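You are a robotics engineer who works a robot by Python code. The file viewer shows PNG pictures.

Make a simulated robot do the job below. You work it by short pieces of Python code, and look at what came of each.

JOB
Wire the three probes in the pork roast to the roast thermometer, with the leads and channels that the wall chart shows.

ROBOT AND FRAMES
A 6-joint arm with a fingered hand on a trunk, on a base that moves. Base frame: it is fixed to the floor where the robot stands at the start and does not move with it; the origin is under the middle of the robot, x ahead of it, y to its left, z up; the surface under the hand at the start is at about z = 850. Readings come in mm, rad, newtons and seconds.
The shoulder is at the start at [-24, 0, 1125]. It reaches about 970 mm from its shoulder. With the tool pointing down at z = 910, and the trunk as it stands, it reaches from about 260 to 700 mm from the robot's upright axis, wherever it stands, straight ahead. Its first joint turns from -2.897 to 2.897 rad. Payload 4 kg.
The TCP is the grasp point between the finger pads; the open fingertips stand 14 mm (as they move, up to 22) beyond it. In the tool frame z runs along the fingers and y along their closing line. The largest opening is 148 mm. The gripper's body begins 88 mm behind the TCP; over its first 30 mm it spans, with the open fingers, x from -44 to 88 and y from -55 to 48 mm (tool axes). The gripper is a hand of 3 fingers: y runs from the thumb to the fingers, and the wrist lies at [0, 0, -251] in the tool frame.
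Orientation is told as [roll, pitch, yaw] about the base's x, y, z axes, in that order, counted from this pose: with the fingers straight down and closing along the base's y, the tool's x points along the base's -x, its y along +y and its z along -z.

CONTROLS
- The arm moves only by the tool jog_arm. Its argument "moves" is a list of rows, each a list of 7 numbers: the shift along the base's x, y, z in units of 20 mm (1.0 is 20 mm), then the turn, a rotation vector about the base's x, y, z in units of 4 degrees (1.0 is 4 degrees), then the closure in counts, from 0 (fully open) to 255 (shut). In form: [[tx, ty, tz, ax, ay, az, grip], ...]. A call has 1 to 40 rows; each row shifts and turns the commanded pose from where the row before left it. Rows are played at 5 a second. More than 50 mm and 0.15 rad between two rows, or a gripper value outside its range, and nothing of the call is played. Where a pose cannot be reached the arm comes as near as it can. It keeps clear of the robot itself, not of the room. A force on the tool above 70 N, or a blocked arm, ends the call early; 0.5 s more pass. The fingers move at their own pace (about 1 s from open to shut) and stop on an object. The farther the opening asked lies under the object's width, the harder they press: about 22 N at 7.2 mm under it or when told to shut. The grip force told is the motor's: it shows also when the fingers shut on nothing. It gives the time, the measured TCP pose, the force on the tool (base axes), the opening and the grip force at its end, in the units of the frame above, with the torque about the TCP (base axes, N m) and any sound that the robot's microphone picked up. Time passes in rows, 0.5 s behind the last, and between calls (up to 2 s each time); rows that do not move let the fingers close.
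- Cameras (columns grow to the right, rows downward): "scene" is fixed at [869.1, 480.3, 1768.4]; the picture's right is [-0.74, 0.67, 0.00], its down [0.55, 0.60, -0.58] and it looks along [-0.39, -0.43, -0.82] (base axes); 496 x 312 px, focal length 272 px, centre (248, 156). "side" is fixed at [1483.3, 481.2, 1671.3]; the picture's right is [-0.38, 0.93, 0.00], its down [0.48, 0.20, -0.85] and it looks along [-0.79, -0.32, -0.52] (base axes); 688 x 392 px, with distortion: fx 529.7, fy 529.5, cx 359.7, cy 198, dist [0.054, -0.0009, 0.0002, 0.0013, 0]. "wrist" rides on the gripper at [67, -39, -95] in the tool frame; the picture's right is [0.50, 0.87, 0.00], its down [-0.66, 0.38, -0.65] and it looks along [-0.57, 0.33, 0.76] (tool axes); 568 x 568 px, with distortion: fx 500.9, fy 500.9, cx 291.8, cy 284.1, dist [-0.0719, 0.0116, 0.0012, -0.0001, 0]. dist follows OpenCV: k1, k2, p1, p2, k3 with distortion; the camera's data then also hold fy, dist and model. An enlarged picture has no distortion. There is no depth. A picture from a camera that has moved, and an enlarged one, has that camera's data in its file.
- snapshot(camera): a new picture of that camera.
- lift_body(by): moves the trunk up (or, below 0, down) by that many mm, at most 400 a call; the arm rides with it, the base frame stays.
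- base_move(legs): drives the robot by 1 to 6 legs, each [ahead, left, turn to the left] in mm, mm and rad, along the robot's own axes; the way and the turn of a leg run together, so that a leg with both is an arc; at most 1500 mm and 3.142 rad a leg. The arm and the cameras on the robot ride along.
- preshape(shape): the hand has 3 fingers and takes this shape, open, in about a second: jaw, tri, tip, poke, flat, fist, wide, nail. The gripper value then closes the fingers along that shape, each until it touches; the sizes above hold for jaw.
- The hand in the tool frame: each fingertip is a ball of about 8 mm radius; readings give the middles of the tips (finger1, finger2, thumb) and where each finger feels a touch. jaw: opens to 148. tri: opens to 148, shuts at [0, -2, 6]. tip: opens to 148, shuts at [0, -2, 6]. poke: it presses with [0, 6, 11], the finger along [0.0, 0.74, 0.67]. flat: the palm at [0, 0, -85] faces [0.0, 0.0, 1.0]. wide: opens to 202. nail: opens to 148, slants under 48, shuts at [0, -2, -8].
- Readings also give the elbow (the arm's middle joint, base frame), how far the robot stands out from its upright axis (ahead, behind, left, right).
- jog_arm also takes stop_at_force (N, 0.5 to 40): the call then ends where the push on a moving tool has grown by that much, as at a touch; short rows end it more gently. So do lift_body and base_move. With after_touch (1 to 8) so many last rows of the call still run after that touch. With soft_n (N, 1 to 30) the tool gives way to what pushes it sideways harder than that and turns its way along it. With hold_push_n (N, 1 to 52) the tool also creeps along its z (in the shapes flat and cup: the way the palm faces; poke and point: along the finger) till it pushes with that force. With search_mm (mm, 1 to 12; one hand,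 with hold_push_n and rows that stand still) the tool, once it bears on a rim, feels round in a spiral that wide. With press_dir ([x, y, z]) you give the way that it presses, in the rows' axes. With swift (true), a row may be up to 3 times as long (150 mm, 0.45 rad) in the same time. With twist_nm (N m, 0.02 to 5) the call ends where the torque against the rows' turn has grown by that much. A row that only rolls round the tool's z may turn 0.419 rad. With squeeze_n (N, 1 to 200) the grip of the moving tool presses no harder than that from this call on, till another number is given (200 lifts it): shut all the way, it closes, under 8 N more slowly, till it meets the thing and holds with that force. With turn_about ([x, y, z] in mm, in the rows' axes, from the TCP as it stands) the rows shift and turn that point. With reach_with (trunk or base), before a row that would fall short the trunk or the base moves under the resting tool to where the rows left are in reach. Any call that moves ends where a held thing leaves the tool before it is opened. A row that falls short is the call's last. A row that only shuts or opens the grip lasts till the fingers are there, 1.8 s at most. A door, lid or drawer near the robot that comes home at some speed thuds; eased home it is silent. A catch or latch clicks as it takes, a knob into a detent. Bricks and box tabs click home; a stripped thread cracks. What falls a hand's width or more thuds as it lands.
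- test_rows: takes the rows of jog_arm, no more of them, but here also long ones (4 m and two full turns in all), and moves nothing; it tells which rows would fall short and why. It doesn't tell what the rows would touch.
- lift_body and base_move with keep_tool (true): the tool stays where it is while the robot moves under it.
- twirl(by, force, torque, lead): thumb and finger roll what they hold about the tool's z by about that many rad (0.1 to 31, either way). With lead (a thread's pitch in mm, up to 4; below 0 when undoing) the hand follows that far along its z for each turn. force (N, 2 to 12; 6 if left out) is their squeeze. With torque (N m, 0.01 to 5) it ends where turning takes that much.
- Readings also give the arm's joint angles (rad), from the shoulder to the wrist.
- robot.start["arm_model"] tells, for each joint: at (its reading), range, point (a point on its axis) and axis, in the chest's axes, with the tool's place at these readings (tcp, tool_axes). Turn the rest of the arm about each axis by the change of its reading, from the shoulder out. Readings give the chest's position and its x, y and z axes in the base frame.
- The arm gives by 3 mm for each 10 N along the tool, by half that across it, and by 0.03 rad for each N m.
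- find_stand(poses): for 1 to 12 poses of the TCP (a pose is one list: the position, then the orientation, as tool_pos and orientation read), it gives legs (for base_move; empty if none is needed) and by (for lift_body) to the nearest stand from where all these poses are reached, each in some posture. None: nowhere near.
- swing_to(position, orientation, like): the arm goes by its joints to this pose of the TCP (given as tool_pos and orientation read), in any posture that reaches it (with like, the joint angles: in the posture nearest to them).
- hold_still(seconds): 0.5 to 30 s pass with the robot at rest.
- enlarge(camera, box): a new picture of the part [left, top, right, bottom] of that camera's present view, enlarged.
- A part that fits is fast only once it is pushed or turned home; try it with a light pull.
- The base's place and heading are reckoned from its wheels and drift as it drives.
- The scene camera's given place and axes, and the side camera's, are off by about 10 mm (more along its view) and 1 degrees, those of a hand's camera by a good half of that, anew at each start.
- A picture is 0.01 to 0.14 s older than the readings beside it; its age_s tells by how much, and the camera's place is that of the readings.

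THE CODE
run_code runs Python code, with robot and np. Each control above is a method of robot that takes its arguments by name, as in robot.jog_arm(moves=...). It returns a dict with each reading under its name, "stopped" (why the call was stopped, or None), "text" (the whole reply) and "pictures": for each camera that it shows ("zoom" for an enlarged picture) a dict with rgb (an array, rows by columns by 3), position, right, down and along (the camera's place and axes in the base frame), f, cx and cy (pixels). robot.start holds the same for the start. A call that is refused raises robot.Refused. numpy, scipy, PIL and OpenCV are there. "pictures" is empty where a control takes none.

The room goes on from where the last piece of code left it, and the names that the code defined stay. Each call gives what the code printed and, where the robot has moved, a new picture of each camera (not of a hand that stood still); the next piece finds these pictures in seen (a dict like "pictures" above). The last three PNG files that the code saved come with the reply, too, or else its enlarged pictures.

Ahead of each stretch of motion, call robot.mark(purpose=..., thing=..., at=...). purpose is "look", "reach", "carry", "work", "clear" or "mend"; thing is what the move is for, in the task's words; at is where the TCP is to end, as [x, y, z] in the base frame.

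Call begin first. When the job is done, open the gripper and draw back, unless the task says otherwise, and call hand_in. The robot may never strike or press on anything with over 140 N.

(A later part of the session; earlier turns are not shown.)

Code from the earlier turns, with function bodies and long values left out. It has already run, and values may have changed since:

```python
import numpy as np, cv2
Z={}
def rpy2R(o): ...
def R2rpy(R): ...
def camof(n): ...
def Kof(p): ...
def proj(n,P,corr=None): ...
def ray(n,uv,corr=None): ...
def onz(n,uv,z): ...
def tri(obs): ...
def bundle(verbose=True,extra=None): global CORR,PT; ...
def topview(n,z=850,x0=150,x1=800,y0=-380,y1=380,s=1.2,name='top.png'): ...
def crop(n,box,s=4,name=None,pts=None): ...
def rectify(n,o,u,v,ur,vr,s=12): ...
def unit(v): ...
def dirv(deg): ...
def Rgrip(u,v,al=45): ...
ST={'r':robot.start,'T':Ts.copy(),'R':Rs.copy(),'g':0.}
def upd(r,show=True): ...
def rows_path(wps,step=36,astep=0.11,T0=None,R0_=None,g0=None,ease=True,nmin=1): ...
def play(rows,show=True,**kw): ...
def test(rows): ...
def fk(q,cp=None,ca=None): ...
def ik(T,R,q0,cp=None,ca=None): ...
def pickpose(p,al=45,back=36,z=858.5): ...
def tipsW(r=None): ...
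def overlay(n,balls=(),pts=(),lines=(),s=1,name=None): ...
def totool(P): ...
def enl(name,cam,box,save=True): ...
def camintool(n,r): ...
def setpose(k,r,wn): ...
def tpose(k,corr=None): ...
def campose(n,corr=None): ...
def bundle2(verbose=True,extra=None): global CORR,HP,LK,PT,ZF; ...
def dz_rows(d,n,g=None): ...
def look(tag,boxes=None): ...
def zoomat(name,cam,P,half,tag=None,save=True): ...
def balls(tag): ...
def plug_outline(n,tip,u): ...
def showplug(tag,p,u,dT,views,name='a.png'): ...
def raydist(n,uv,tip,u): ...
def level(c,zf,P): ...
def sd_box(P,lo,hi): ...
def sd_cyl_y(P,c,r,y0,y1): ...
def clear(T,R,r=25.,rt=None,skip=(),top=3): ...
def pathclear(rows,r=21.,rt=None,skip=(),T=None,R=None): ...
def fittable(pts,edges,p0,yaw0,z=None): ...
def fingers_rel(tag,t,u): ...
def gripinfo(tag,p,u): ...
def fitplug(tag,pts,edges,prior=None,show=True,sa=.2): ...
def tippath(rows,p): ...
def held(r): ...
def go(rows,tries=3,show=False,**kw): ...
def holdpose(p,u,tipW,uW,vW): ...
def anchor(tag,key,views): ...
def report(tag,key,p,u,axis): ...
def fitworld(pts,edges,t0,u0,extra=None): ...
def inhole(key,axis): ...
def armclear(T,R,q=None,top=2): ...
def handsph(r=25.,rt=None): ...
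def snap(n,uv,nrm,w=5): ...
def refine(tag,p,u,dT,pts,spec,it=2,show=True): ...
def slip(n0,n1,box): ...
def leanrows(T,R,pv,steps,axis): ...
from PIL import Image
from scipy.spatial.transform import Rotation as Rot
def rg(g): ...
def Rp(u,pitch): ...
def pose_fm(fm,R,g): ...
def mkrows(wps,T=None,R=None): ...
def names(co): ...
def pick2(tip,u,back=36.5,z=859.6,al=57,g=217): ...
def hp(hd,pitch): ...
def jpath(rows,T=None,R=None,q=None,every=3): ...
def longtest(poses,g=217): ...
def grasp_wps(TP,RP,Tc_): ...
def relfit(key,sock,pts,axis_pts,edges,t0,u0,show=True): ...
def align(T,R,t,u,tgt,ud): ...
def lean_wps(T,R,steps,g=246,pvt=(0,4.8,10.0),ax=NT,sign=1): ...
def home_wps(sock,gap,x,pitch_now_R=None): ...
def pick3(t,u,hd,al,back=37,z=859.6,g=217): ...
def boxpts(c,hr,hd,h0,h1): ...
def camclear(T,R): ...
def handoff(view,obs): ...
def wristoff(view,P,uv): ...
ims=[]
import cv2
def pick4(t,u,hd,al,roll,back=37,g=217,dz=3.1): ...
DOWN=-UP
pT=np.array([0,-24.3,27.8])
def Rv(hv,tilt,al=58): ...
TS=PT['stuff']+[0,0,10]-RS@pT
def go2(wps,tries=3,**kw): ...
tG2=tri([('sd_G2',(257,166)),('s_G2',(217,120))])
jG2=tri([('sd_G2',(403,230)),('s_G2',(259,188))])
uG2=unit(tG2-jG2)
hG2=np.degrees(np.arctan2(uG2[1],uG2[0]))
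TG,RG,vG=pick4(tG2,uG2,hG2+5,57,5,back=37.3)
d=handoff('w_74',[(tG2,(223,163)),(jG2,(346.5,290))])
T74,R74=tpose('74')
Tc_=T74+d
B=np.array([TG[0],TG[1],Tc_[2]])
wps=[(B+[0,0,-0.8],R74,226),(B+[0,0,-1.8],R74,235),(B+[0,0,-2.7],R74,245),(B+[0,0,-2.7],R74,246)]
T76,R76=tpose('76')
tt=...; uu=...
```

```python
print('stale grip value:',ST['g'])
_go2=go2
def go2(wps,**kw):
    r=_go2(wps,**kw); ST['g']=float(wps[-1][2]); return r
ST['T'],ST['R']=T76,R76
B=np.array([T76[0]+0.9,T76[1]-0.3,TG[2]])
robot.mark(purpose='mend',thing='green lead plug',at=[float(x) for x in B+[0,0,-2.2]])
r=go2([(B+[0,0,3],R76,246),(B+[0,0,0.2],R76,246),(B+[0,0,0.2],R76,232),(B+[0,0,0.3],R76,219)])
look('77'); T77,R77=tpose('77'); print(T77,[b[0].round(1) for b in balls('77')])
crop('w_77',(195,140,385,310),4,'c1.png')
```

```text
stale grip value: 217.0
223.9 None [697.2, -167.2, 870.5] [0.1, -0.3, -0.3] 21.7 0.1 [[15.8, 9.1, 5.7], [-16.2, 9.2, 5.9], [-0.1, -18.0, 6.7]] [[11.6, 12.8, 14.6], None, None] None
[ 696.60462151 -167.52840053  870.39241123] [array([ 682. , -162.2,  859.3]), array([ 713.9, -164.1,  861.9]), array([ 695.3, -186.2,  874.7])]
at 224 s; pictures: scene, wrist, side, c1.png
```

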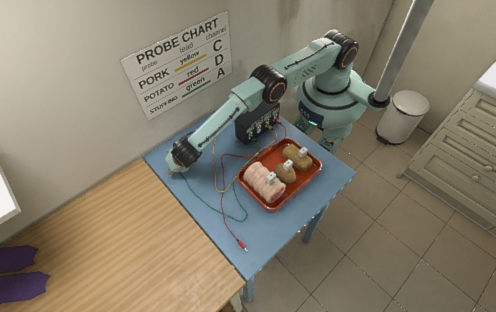

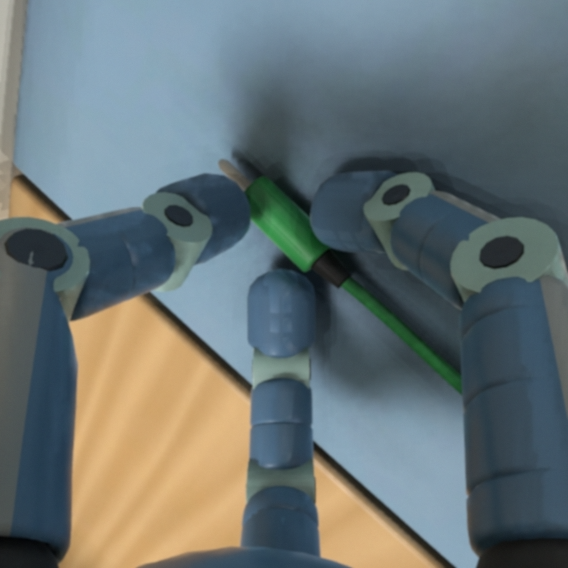

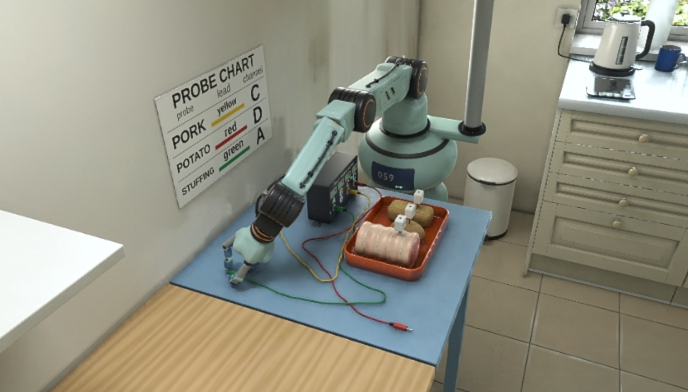

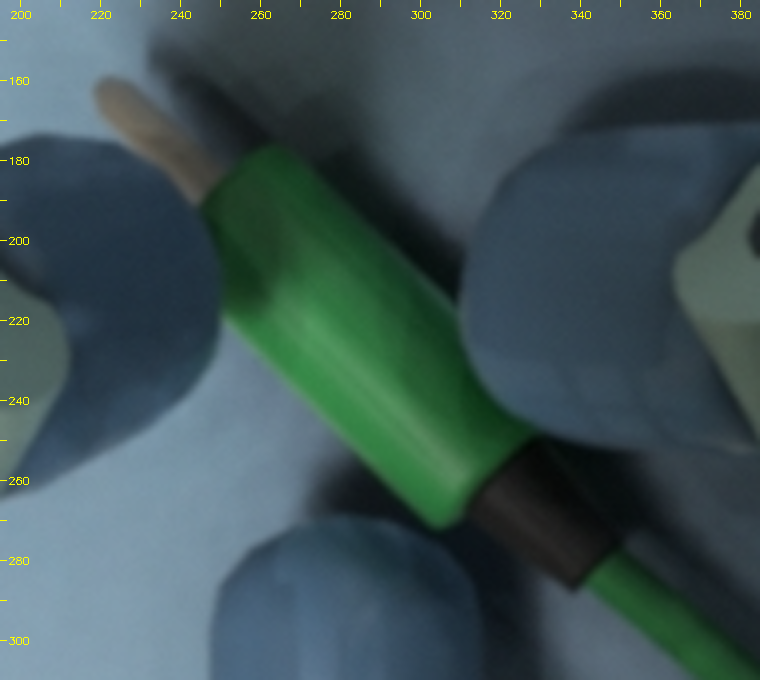

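```python
tq,jq=onz('w_77',(219,160),ZF),onz('w_77',(344.5,281.5),ZF); uq=unit(tq-jq); print(tq,jq,np.degrees(np.arctan2(uq[1],uq[0])))
hd77=np.degrees(np.arctan2(R77[1,2],R77[0,2]))
Tq,_,_=pick4(tq,uq,hG2+5,57,5,back=37.0); print(Tq,T77)
B=np.array([T77[0]+0.7*(Tq[0]-T77[0]),T77[1]+(Tq[1]-T77[1]),T77[2]])
ST['T'],ST['R']=T77,R77
r=go2([(B+[0,0,-0.8],R77,226),(B+[0,0,-1.8],R77,235),(B+[0,0,-2.8],R77,245),(B+[0,0,-2.8],R77,246)],squeeze_n=10)
look('78'); print(tpose('78')[0],[b[0].round(1) for b in balls('78')])
crop('w_78',(195,150,365,310),4,'c1.png')
```

```text
[ 694.63860588 -203.24328237  856.49016219] [ 699.81439087 -151.29218351  856.49016219] -95.68949035946292
[ 696.8826635  -171.05185999  869.74562273] [ 696.60462151 -167.52840053  870.39241123]
224.9 None [698.1, -169.3, 868.7] [-0.1, 0.1, 1.0] 18.4 10.1 [[10.9, 3.2, 3.0], [-10.6, 3.2, 3.1], [0.0, -7.5, 1.2]] [[6.1, 5.5, 9.6], [-5.9, 5.2, 8.8], None] None
[ 698.02693755 -170.34661005  868.40200644] [array([ 687.6, -168.7,  863.2]), array([ 709., -170.,  865.]), array([ 697.4, -177.2,  871.5])]
at 225 s; pictures: scene, wrist, side, c1.png
```

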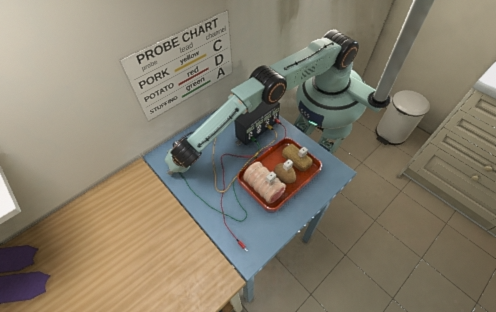

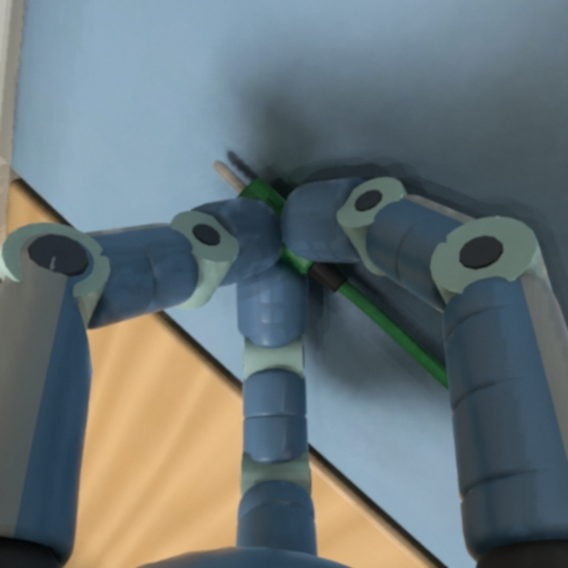

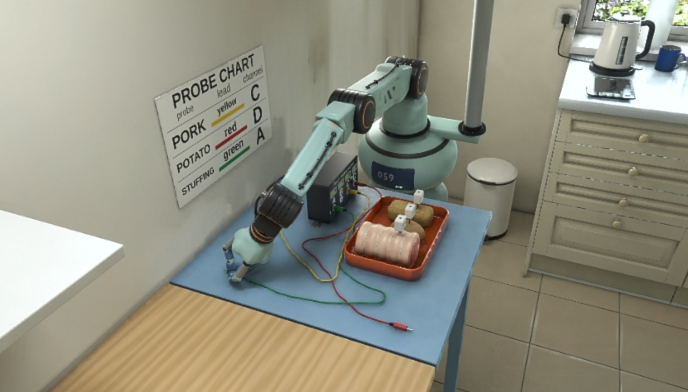

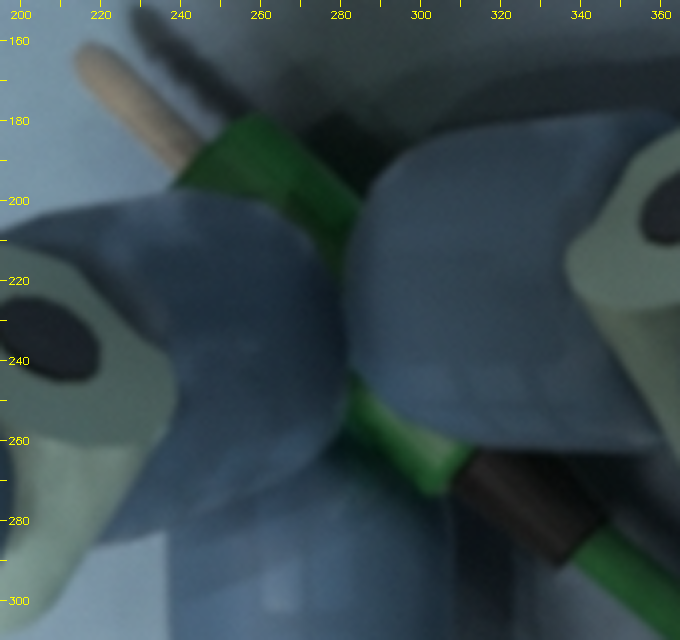

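```python
T78,R78=tpose('78'); ST['T'],ST['R']=T78,R78; ST['g']=246.0
robot.mark(purpose='carry',thing='green lead plug to the stuffing probe',at=[float(x) for x in TS])
r=go2([(T78+[0,0,5],R78,246),(T78+[-1,1,14],R78,246)])
look('79'); crop('w_79',(195,150,365,310),4,'c1.png')
ok=r.get('touch') and r['touch'][0] and r['touch'][1] and r['gripper_width']>15
if ok:
    T79,R79=tpose('79'); ST['T'],ST['R']=T79,R79
    wps=[(T79+[-22,16,46],Rv(-93,7),246),(np.array([622,-75,975.]),Rv(-90,35),246),(np.array([555,5,1015.]),Rv(-86,68),246)]
    rows=rows_path(wps,step=18,astep=0.065); assert all(w[6]==246 for w in rows)
    r=go(rows)
    look('80')
    enl('sd_80','side',[215,120,455,350])
    crop('w_80',(195,150,365,310),4,'c2.png')
```

```text
226.1 None [696.8, -169.4, 881.3] [0.4, -0.2, 1.1] 18.4 10.1 [[10.9, 3.2, 3.0], [-10.6, 3.2, 3.1], [0.0, -7.5, 1.2]] [[6.2, 6.1, 9.7], [-5.7, 5.2, 9.6], None] None
t 231.1 pos [556.2, 5.3, 1015.8] F [-0.2, -0.9, 0.3] grip 9.9 18.7 [[10.9, 3.2, 3.0], [-10.6, 3.2, 3.1], [0.0, -7.5, 1.2]] touch [[5.7, 6.6, 9.6], [-5.8, 5.1, 9.7], None]
at 231 s; pictures: scene, wrist, side, c1.png, sd_80.png, c2.png
```

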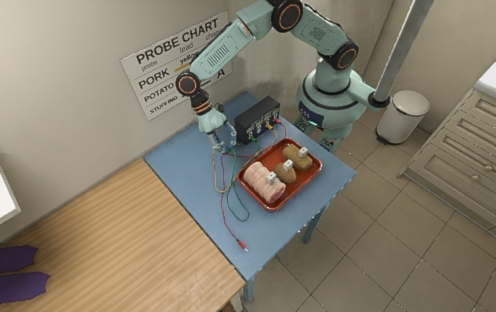

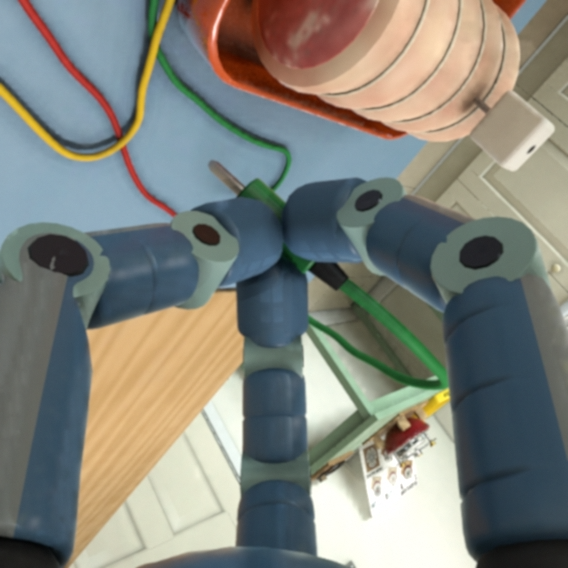

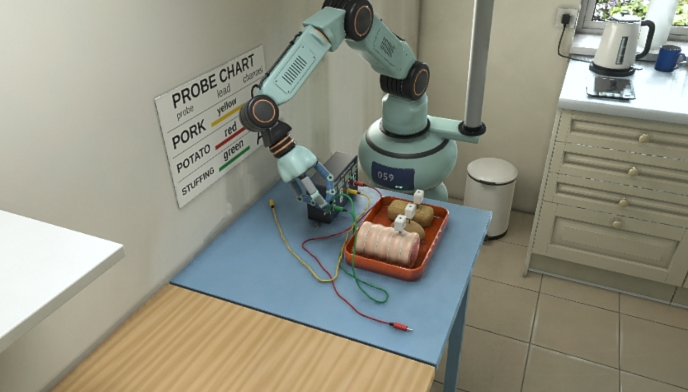

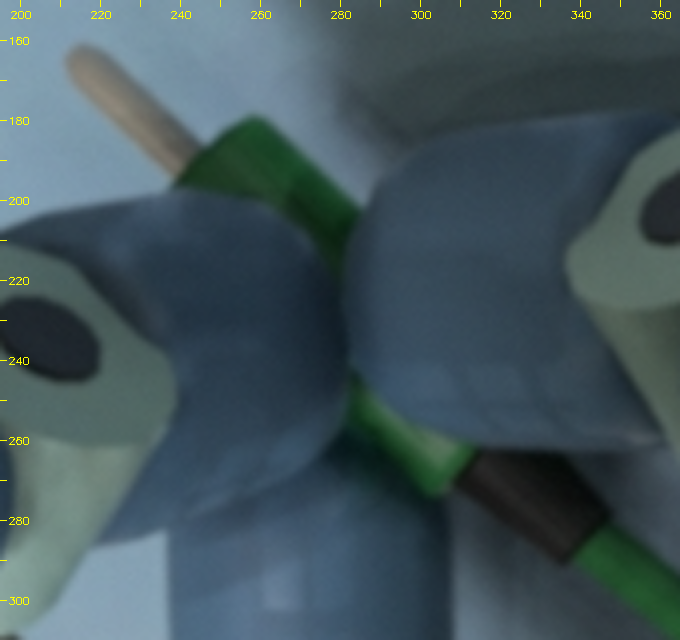

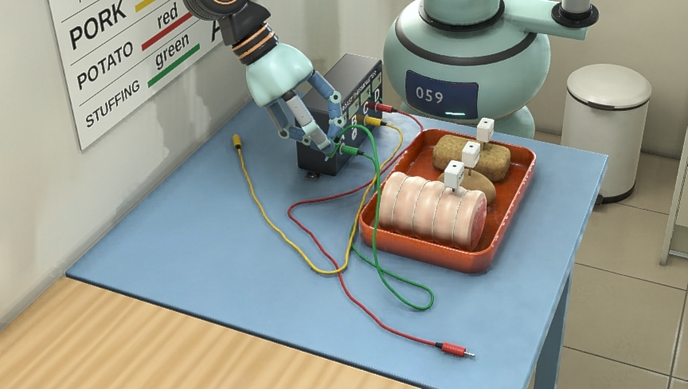

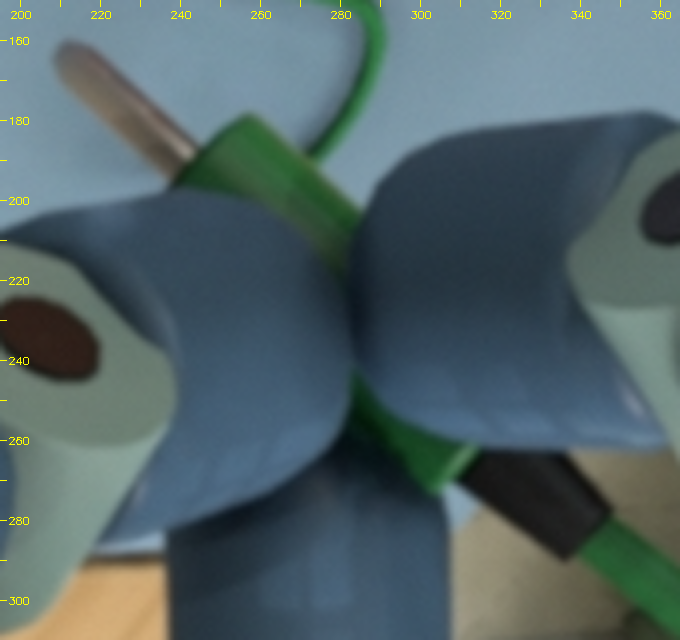

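```python
T80,R80=tpose('80'); ST['T'],ST['R']=T80,R80
pT=np.array([0.6,-24.6,28.2]); RS=Rv(-85,90,58); TS=PT['stuff']+[0,0,10]-RS@pT
wps=[(np.array([470,12,1032.]),Rv(-86,72),246),(np.array([385,42,1038.]),Rv(-85,79),246),(np.array([336,105,1032.]),Rv(-85,87),246),(TS+[1,-7,15],RS,246),(TS,RS,246)]
rows=rows_path(wps,step=16,astep=0.065); assert all(w[6]==246 for w in rows)
print(len(rows)); o=jpath(rows,every=4)
print(robot.test_rows(moves=rows)['text'].split('\n')[0])
assert min(clear(a[0],a[1],r=12,rt=7.5,top=1)[0][0] for a in o)>12 and min(armclear(a[0],a[1],a[2],top=1)[0][0][0] for a in o)>40
robot.mark(purpose='carry',thing='green lead plug to the stuffing probe',at=[float(x) for x in TS])
r=go(rows)
look('81'); print(tpose('81')[0],TS)
zoomat('sd_81','side',PT['stuff']+np.array([0,0,18]),20,save=False); zoomat('s_81','scene',PT['stuff']+np.array([0,0,18]),16,save=False)
crop('w_81',(155,110,365,310),4,'c1.png')
crop('sd_81',(270,90,420,270),4,'c2.png')
crop('s_81',(190,80,310,220),5,'c3.png')
```

```text
23
0 [ 550.    5. 1017.] [ 0.25  0.65  1.35  0.65  1.31 -2.15] 0.0 [(83.8, 'pork', 'f1dist'), (104.1, 'therm', 'cam')] ([(96.7, 'wall')], np.float64(0.0))
4 [ 495.    9. 1029.] [ 0.28  0.51  1.58  0.7   1.28 -2.26] 0.0 [(86.3, 'therm', 'tmid'), (87.9, 'pork', 'tdist')] ([(92.8, 'wall')], np.float64(0.0))
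8 [ 435.   20. 1035.] [ 0.32  0.4   1.81  0.76  1.27 -2.38] 0.0 [(54.0, 'therm', 'tmid'), (101.2, 'pork', 'tdist')] ([(92.8, 'wall')], np.float64(0.0))
12 [ 380.   45. 1038.] [ 0.33  0.31  2.01  0.83  1.26 -2.5 ] 0.0 [(56.0, 'therm', 'tmid'), (117.8, 'stuffing', 'tdist')] ([(105.5, 'wall')], np.float64(0.0))
16 [ 341.   94. 1034.] [ 0.28  0.28  2.18  0.96  1.24 -2.6 ] 0.0 [(76.6, 'therm', 'cam'), (85.7, 'probe_stuff', 'tdist')] ([(114.4, 'therm')], np.float64(0.0))
20 [ 327.  147. 1010.] [ 0.18  0.33  2.26  1.11  1.18 -2.71] 0.0 [(35.2, 'probe_stuff', 'tdist'), (69.4, 'probe_potato', 'f2dist')] ([(99.6, 'therm')], np.float64(0.0))
22 [326. 154. 996.] [ 0.16  0.37  2.27  1.14  1.16 -2.75] 0.0 [(19.3, 'probe_stuff', 'tdist'), (58.6, 'stuffing', 'tmid')] ([(90.5, 'therm')], np.float64(0.0))
every row is in reach
t 236.2 pos [324.6, 153.1, 994.4] F [-0.4, -0.8, -0.5] grip 10.1 18.7 [[11.0, 3.9, 3.8], [-10.6, 3.2, 3.1], [0.0, -7.5, 1.2]] touch [[6.2, 5.8, 10.5], [-6.3, 5.4, 10.4], None] 
[324.21329921 152.96281107 994.33080961] [325.76524133 153.67982264 995.56928723]
at 236 s; pictures: scene, wrist, side, c1.png, c2.png, c3.png
```

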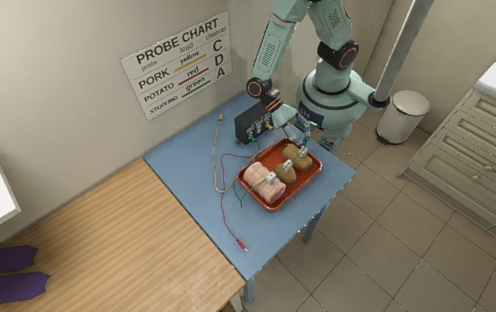

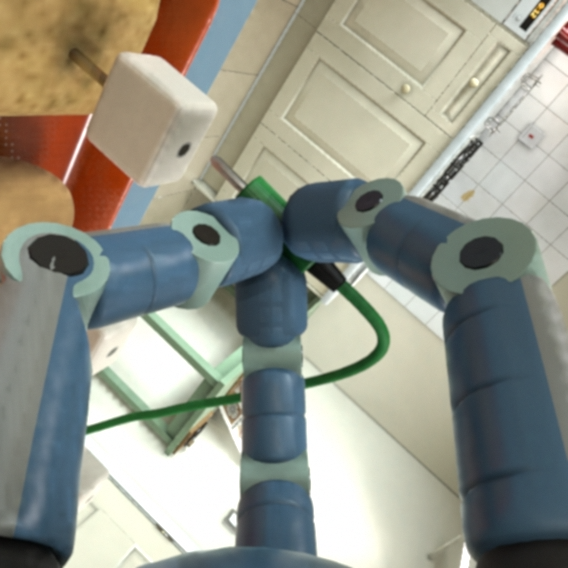

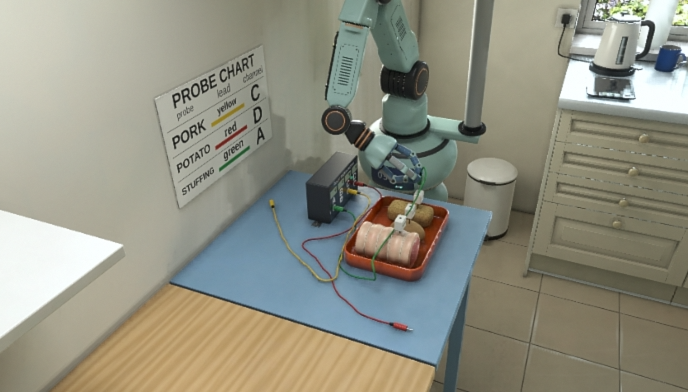

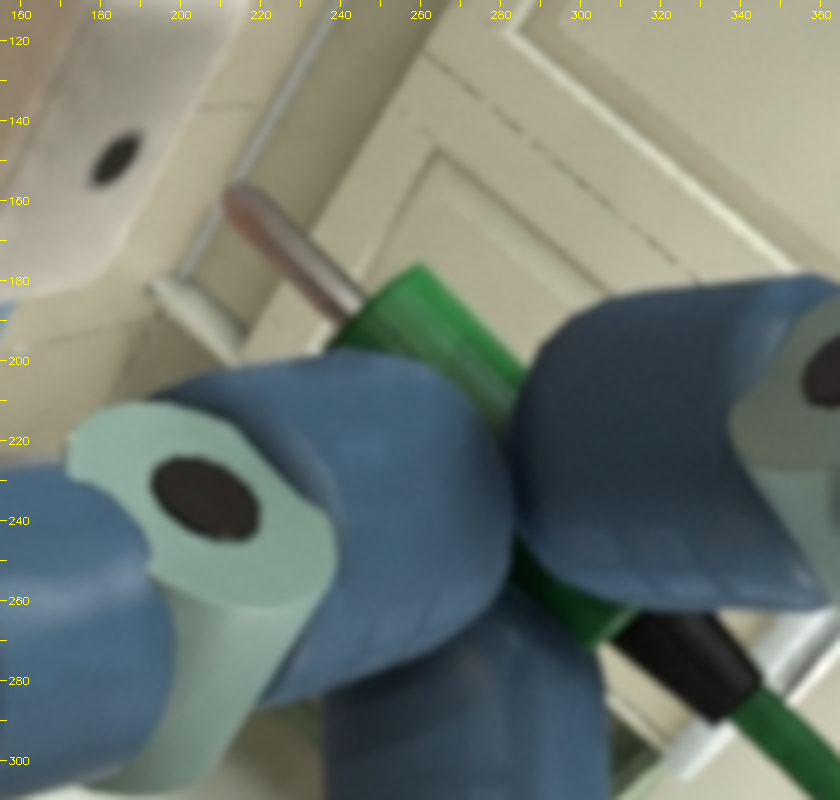

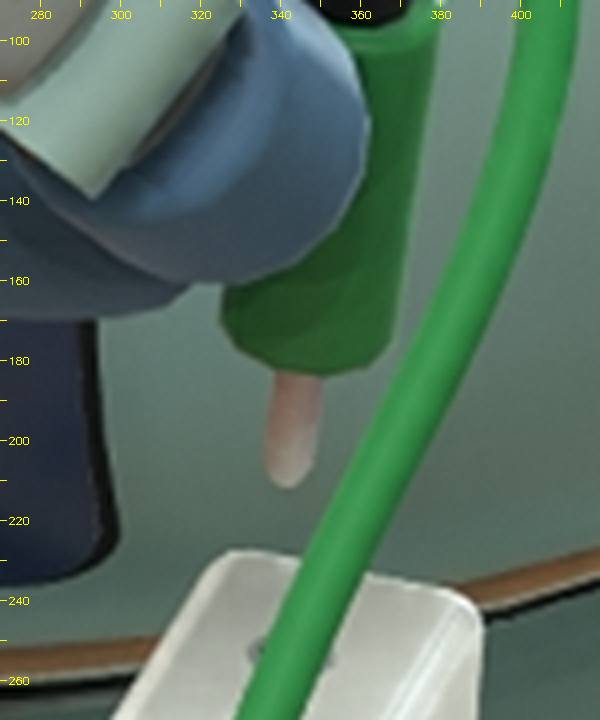

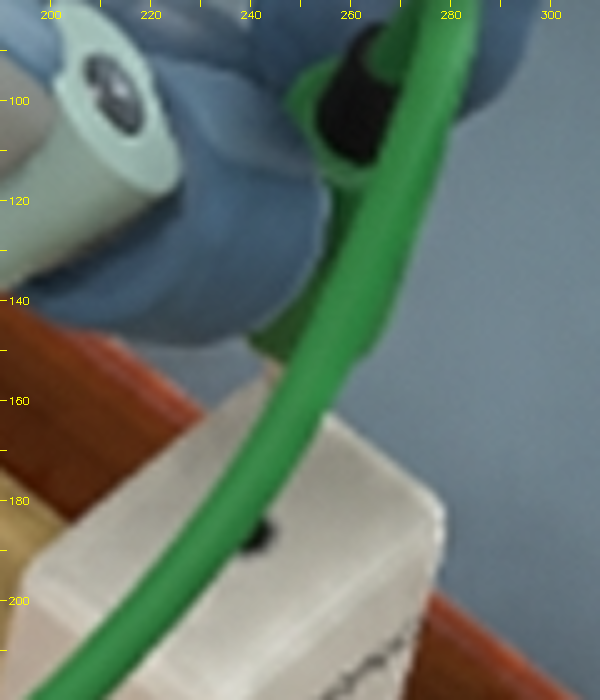

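```python
print(proj('sd_81',PT['stuff']),proj('s_81',PT['stuff']),proj('w_81',PT['stuff']))
tS,uS=relfit('stuff',{'w_81':(184,149.7),'sd_81':(343,253.5),'s_81':(240,186.5)},
 [('w_81',(212,157),0,1),('sd_81',(341,211),0,1),('w_81',(340,285),52,0.7),('sd_81',(346.5,170),14,0.3)],
 [('w_81',(240,185),1),('sd_81',(344,186),1)],
 [('sd_81',(368.5,168),6),('sd_81',(378.3,105),6),('sd_81',(325.3,166),6),('w_81',(263,178.5),6),('w_81',(284,202),6),('w_81',(284,254),6),('w_81',(301,271),6),('s_81',(247,101),6)],PT['stuff']+[0,0,10],DOWN)
T81,R81=tpose('81'); print(R81.T@(tS-T81),R81.T@uS)
enl('sd_all','side',[330,150,450,300]); enl('s_all','scene',[225,115,335,225])
```

```text
[343.08337471 253.88145438] [238.44793687 185.44430756] [187.68196417 149.12622224]
off {'w_81': array([-3.7,  0.6]), 'sd_81': array([-0.1, -0.4]), 's_81': array([1.6, 1.1])} 
tip-sock [-5.09 -2.63 10.11] u [-0.09  -0.076 -0.993] yaw -139.9 pitch -83.2 res [ 0.22 -0.14 -0.09 -0.06  0.06  0.07 -0.4   0.19  0.02 -0.02 -0.01  0.04
  0.05  0.11 -0.2   0.24 -0.25 -0.08 -0.76 -0.61 -0.51  0.38]
[  4.11699877 -24.33460158  26.13508399] [ 0.09273547 -0.87872589  0.46823171]
at 236 s; pictures: sd_all.png, s_all.png
```

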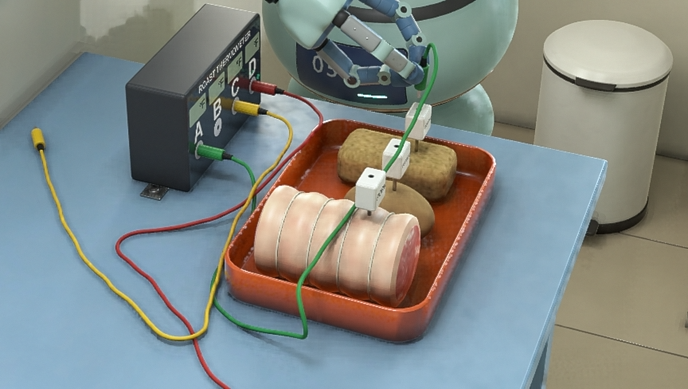

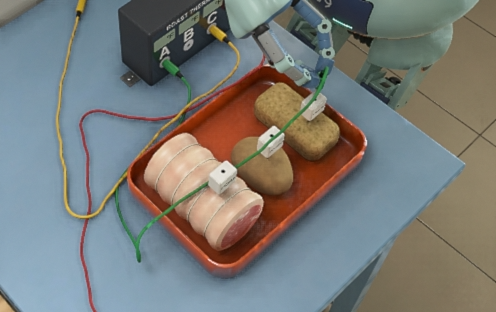

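```python
ST['T'],ST['R']=T81,R81
Ta,Ra=align(T81,R81,tS,uS,PT['stuff']+[0,0,3.5],DOWN)
Rm=Rot.from_rotvec(0.55*Rot.from_matrix(Ra@R81.T).as_rotvec()).as_matrix()@R81
wps=[(T81+(Ta-T81)*[0.55,0.55,0.35],Rm,246),(Ta+[0,0,1.5],Ra,246),(Ta,Ra,246)]
print(ik(Ta,Ra,np.array(r['joint angles']))[0].round(2),clear(Ta-[0,0,13],Ra,r=12,rt=7.5),armclear(Ta-[0,0,13],Ra))
robot.mark(purpose='carry',thing='green lead plug to the stuffing probe',at=[float(x) for x in Ta])
r=go2(wps)
look('82'); print(tpose('82')[0],Ta)
zoomat('sd_82','side',PT['stuff']+np.array([0,0,18]),20,save=False); zoomat('s_82','scene',PT['stuff']+np.array([0,0,18]),16,save=False)
crop('w_82',(155,110,365,310),4,'c1.png')
crop('sd_82',(270,90,420,270),4,'c2.png')
crop('s_82',(190,80,310,220),5,'c3.png')
```

```text
[ 0.19  0.42  0.    2.29  1.22  1.19 -2.94] [(7.1, 'probe_stuff', 'tdist'), (41.5, 'stuffing', 'tmid'), (48.5, 'probe_potato', 'f2dist')] ([(58.7, 'therm'), (113.7, 'stuffing')], np.float64(0.0))
237.0 None [327.2, 153.0, 988.7] [-0.6, -0.7, -0.2] 18.7 9.9 [[11.0, 3.9, 3.8], [-10.6, 3.2, 3.1], [0.0, -7.5, 1.2]] [[6.7, 5.4, 9.6], [-5.5, 4.9, 9.9], None] None
[326.9998343  152.35206104 988.0360101 ] [326.21454453 152.98016034 987.2677149 ]
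at 237 s; pictures: scene, wrist, side, c1.png, c2.png, c3.png
```

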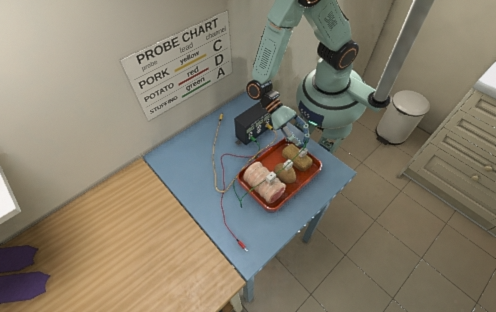

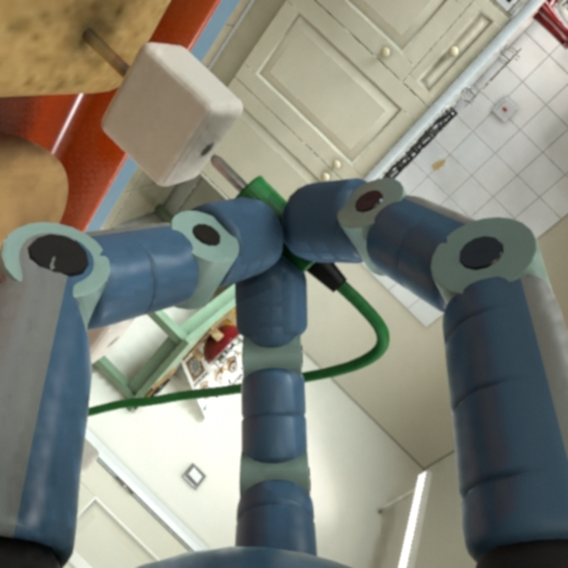

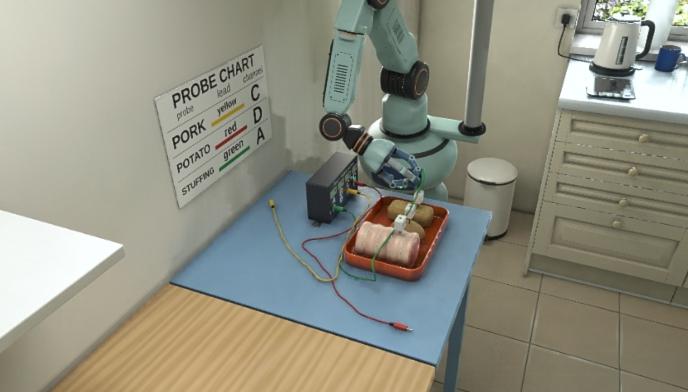

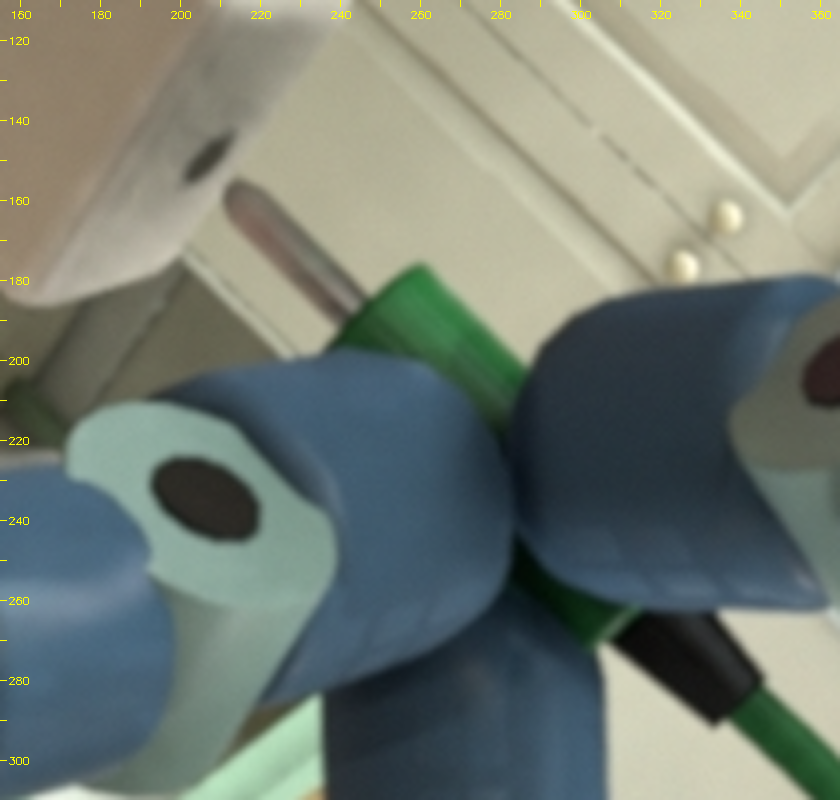

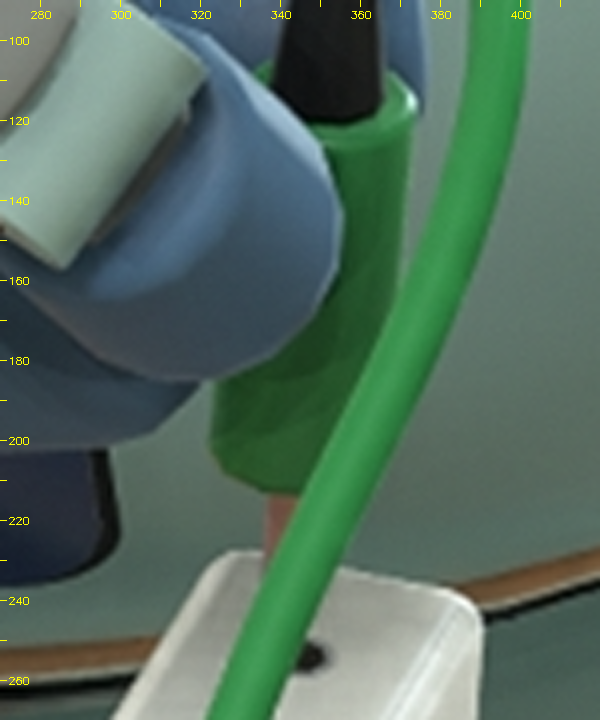

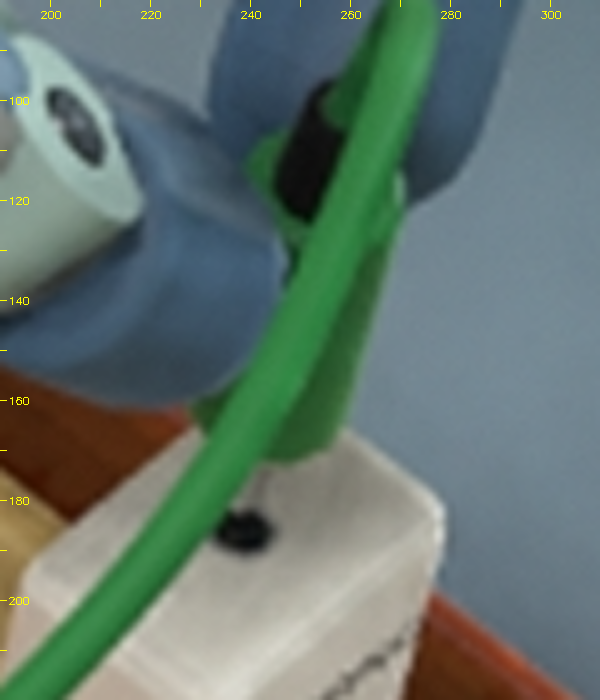

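```python
tS,uS=relfit('stuff',{'w_82':(207,149.3),'sd_82':(343,253.7),'s_82':(238.6,186.3)},
 [('w_82',(212.5,156.5),0,1),('w_82',(340,285.3),52,0.7),('sd_82',(352.5,114),42,0.3),('s_82',(254.5,115),42,0.3)],
 [('w_82',(240.5,184.5),1)],
 [('sd_82',(322.3,198),6),('sd_82',(324,186),6),('sd_82',(373.5,125),6),('sd_82',(369.7,160),6),('sd_82',(336,220),1.65),
  ('s_82',(268,132),6),('s_82',(258.5,163),6),('s_82',(228.3,162),6),('s_82',(239.3,113),6),('s_82',(244.3,178),1.65),
  ('w_82',(263,178.5),5.8),('w_82',(284,202),5.8),('w_82',(284,254),5.5),('w_82',(301,271),5.5)],PT['stuff']+[0,0,4],DOWN)
T82,R82=tpose('82'); print(R82.T@(tS-T82),R82.T@uS, r['joint angles'])
```

```text
off {'w_82': array([-0.5,  5.5]), 'sd_82': array([-0.1, -0.2]), 's_82': array([0.2, 0.9])} 
tip-sock [ 0.25 -0.52  2.74] u [-0.02  -0.015 -1.   ] yaw -143.7 pitch -88.6 res [ 0.06 -0.03  0.   -0.15  0.07 -0.   -0.02 -0.12  0.09  0.05  0.17 -0.1
  0.03  0.04 -0.19  0.13 -0.17  0.3  -0.1  -0.49 -0.56 -0.05  0.2  -0.03
 -0.55 -0.26 -0.26]
[  5.02143619 -25.45919652  27.01583777] [ 0.11818102 -0.88106361  0.45799581] [0.188, 0.417, 0.0, 2.297, 1.227, 1.187, -2.946]
at 237 s; pictures: none, as the robot has not moved
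```

```python
ST['T'],ST['R']=T82,R82
c=np.array([-0.25,0.5,0])
wps=[(T82+c+[0,0,-dz],R82,246) for dz in [1.5,3.2,4.8,6.2]]
robot.mark(purpose='work',thing='green lead plug into the stuffing probe',at=[float(x) for x in wps[-1][0]])
r=go2(wps,stop_at_force=2.4)
look('83'); print(tpose('83')[0],wps[-1][0])
zoomat('sd_83','side',PT['stuff']+np.array([0,0,18]),20,save=False); zoomat('s_83','scene',PT['stuff']+np.array([0,0,18]),16,save=False)
crop('w_83',(155,110,365,310),4,'c1.png')
crop('sd_83',(270,100,420,280),4,'c2.png')
crop('s_83',(190,80,310,220),5,'c3.png')
```

```text
238.1 None [327.7, 154.5, 981.5] [0.0, 0.2, 1.3] 18.7 9.7 [[10.5, 3.8, 2.6], [-10.6, 3.2, 3.1], [0.0, -7.5, 1.2]] [[5.6, 6.1, 9.7], [-6.6, 5.1, 10.1], None] None
[327.49787901 153.75387757 981.10576318] [326.7498343  152.85206104 981.8360101 ]
at 238 s; pictures: scene, wrist, side, c1.png, c2.png, c3.png
```

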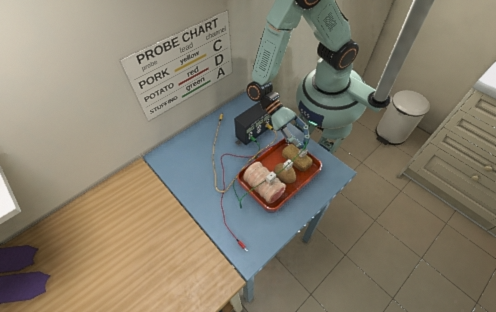

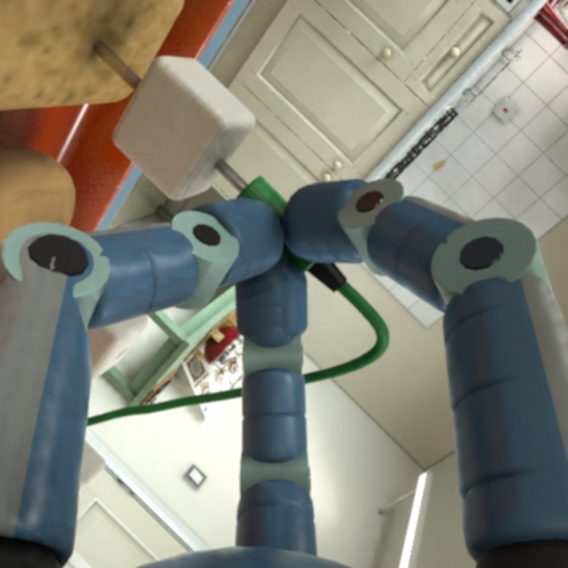

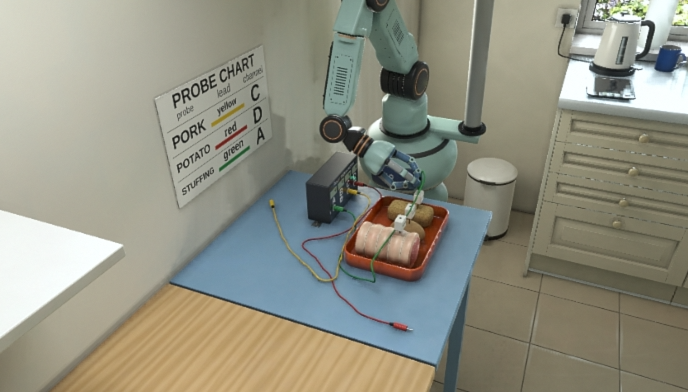

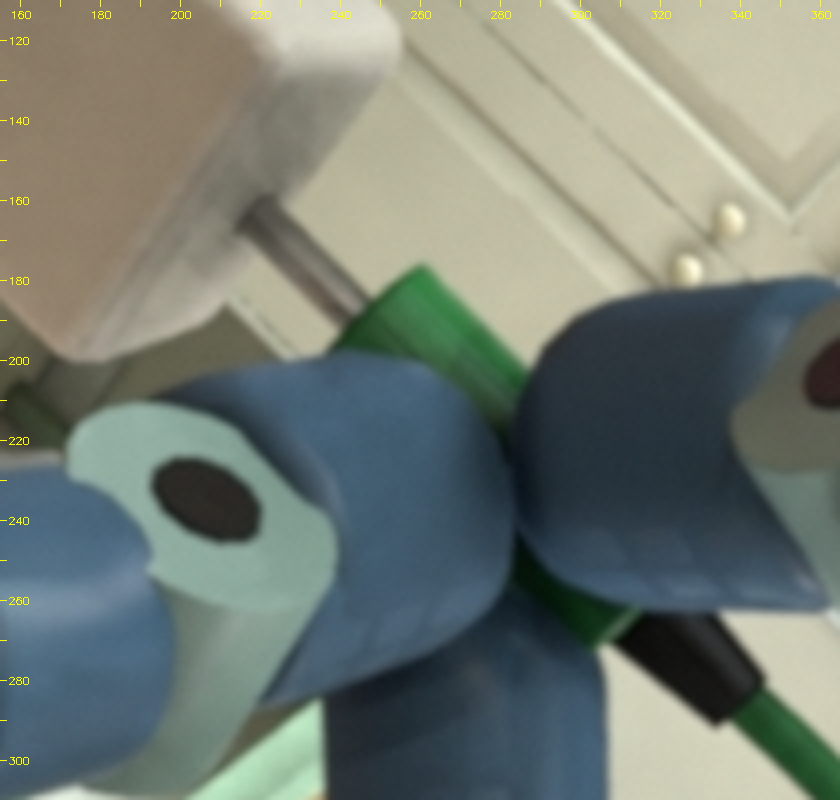

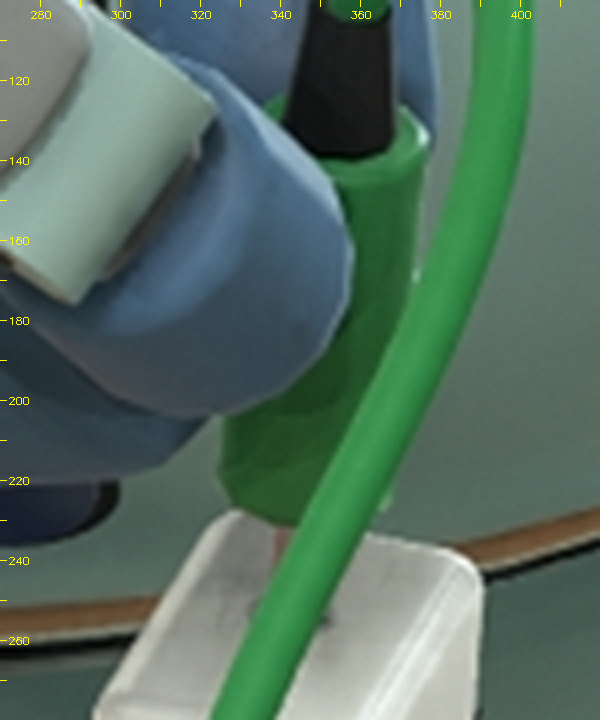

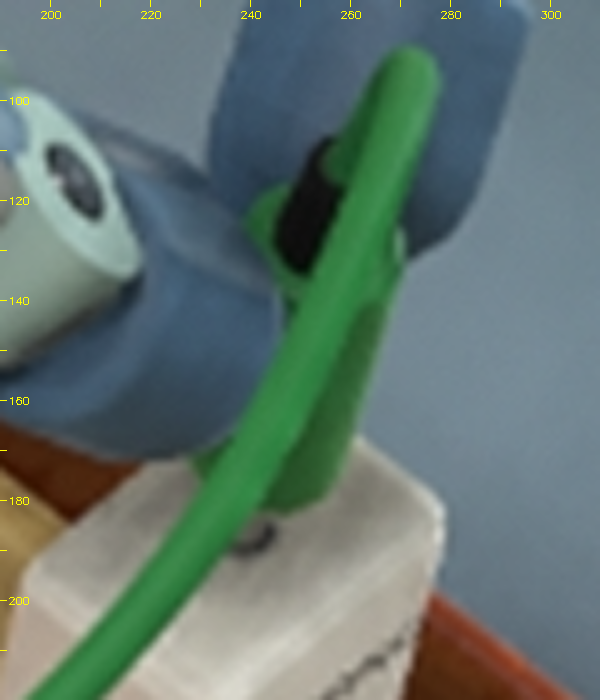

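```python
T83,R83=tpose('83'); ST['T'],ST['R']=T83,R83
wps=[(T83+np.array([-0.4,-0.3,-5.8])*k,R83,246) for k in (0.35,0.7,1.0)]
robot.mark(purpose='work',thing='green lead plug into the stuffing probe',at=[float(x) for x in wps[-1][0]])
r=go2(wps)
look('84'); T84,R84=tpose('84'); print(T84)
zoomat('sd_84','side',PT['stuff']+np.array([0,0,18]),20,save=False)
crop('w_84',(175,110,365,310),4,'c1.png')
crop('sd_84',(270,100,420,280),4,'c2.png')
```

```text
239.3 stopped in row 3: the held thing left the tool; the commanded pose is now the measured one [326.5, 153.1, 978.3] [-0.2, -0.6, 0.4] 18.2 9.3 [[10.4, 5.6, 2.8], [-10.4, 2.3, 2.3], [0.0, -7.5, 1.2]] [[5.1, 7.0, 10.4], [-5.6, 3.8, 10.2], None] None
240.4 stopped in row 2: the held thing left the tool; the commanded pose is now the measured one [326.6, 153.4, 976.5] [-0.3, 0.7, 0.3] 18.2 9.8 [[10.4, 5.6, 2.8], [-10.5, 2.4, 3.0], [0.0, -7.5, 1.2]] [[5.5, 7.1, 10.2], [-5.8, 5.2, 10.1], None] None
240.9 None [326.7, 153.3, 976.2] [0.6, 0.2, 3.2] 18.3 10.3 [[10.4, 5.6, 2.8], [-11.8, 3.1, 3.8], [0.0, -7.5, 1.2]] [[5.5, 7.5, 10.4], [-5.4, 5.4, 10.3], None] None
[326.95589665 153.32844192 976.24453432]
at 241 s; pictures: scene, wrist, side, c1.png, c2.png
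```

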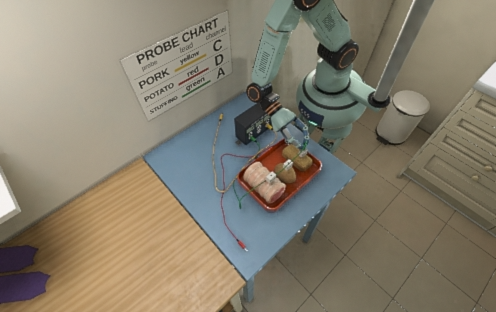

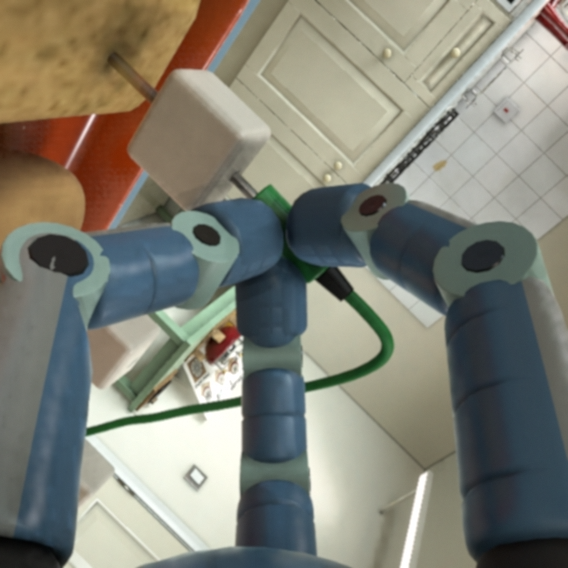

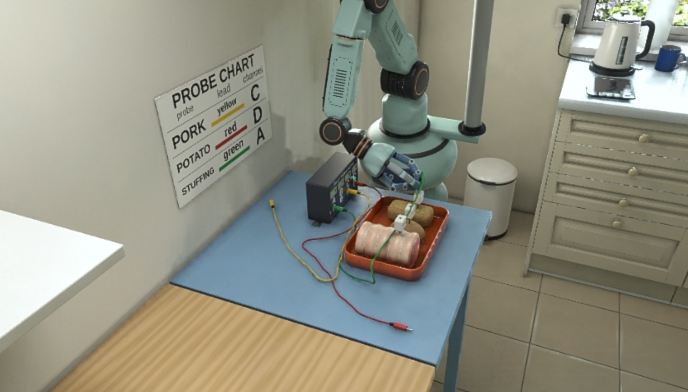

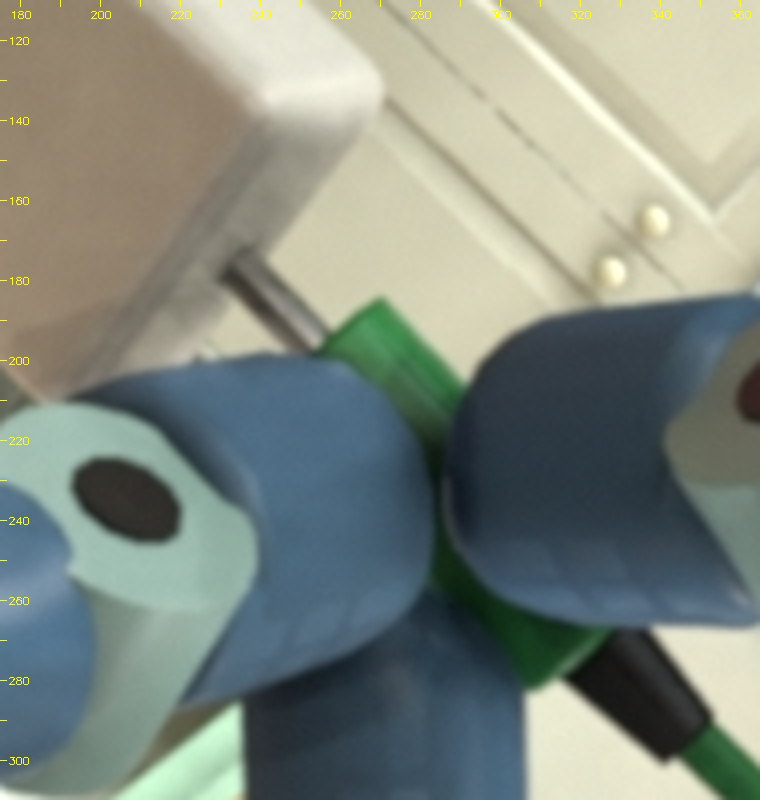

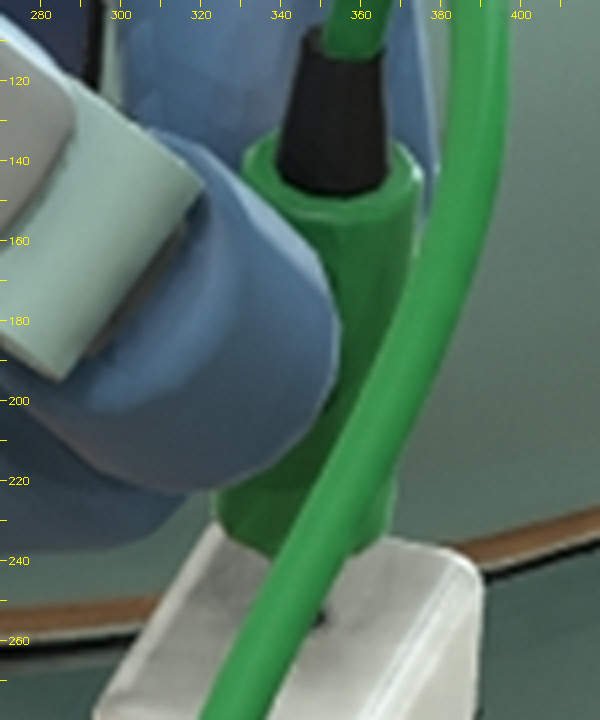

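```python
zoomat('s_84','scene',PT['stuff']+np.array([0,0,18]),16,save=False); crop('s_84',(190,80,310,220),5,'c3.png')
tS,uS=relfit('stuff',{'w_84':(233.5,175),'sd_84':(343,253.7)},
 [('w_84',(346.5,295),52,0.7),('sd_84',(352.7,141),42,0.6),('w_84',(258,197.5),14,0.3)],
 [('w_84',(252,193),1),('w_84',(237,178),1),('sd_84',(343,253.7),1)],
 [('sd_84',(323.8,226),6),('sd_84',(374.5,148),6),('sd_84',(368.5,222),6),('sd_84',(330.5,143),6),
  ('w_84',(272,187),5.8),('w_84',(289,205),5.8),('w_84',(285,258),5.5),('w_84',(305,280),5.5)],PT['stuff']+[0,0,-5],DOWN)
print('rear',tS-uS*42-PT['stuff'])
```

```text
off {'w_84': array([-1.3,  2.4]), 'sd_84': array([-0.1, -0.2])} 
tip-sock [-0.43 -0.09 -4.71] u [-0.073 -0.038 -0.997] yaw -152.7 pitch -85.3 res [ 0.16 -0.08 -0.   -0.02  0.03  0.02  0.16 -0.09 -0.06  0.25  0.04  0.1
 -0.13 -0.14 -0.01 -0.12 -0.22 -0.15 -0.01  0.09]
rear [ 2.63345687  1.48594127 37.14454512]
at 243 s; pictures: c3.png
```

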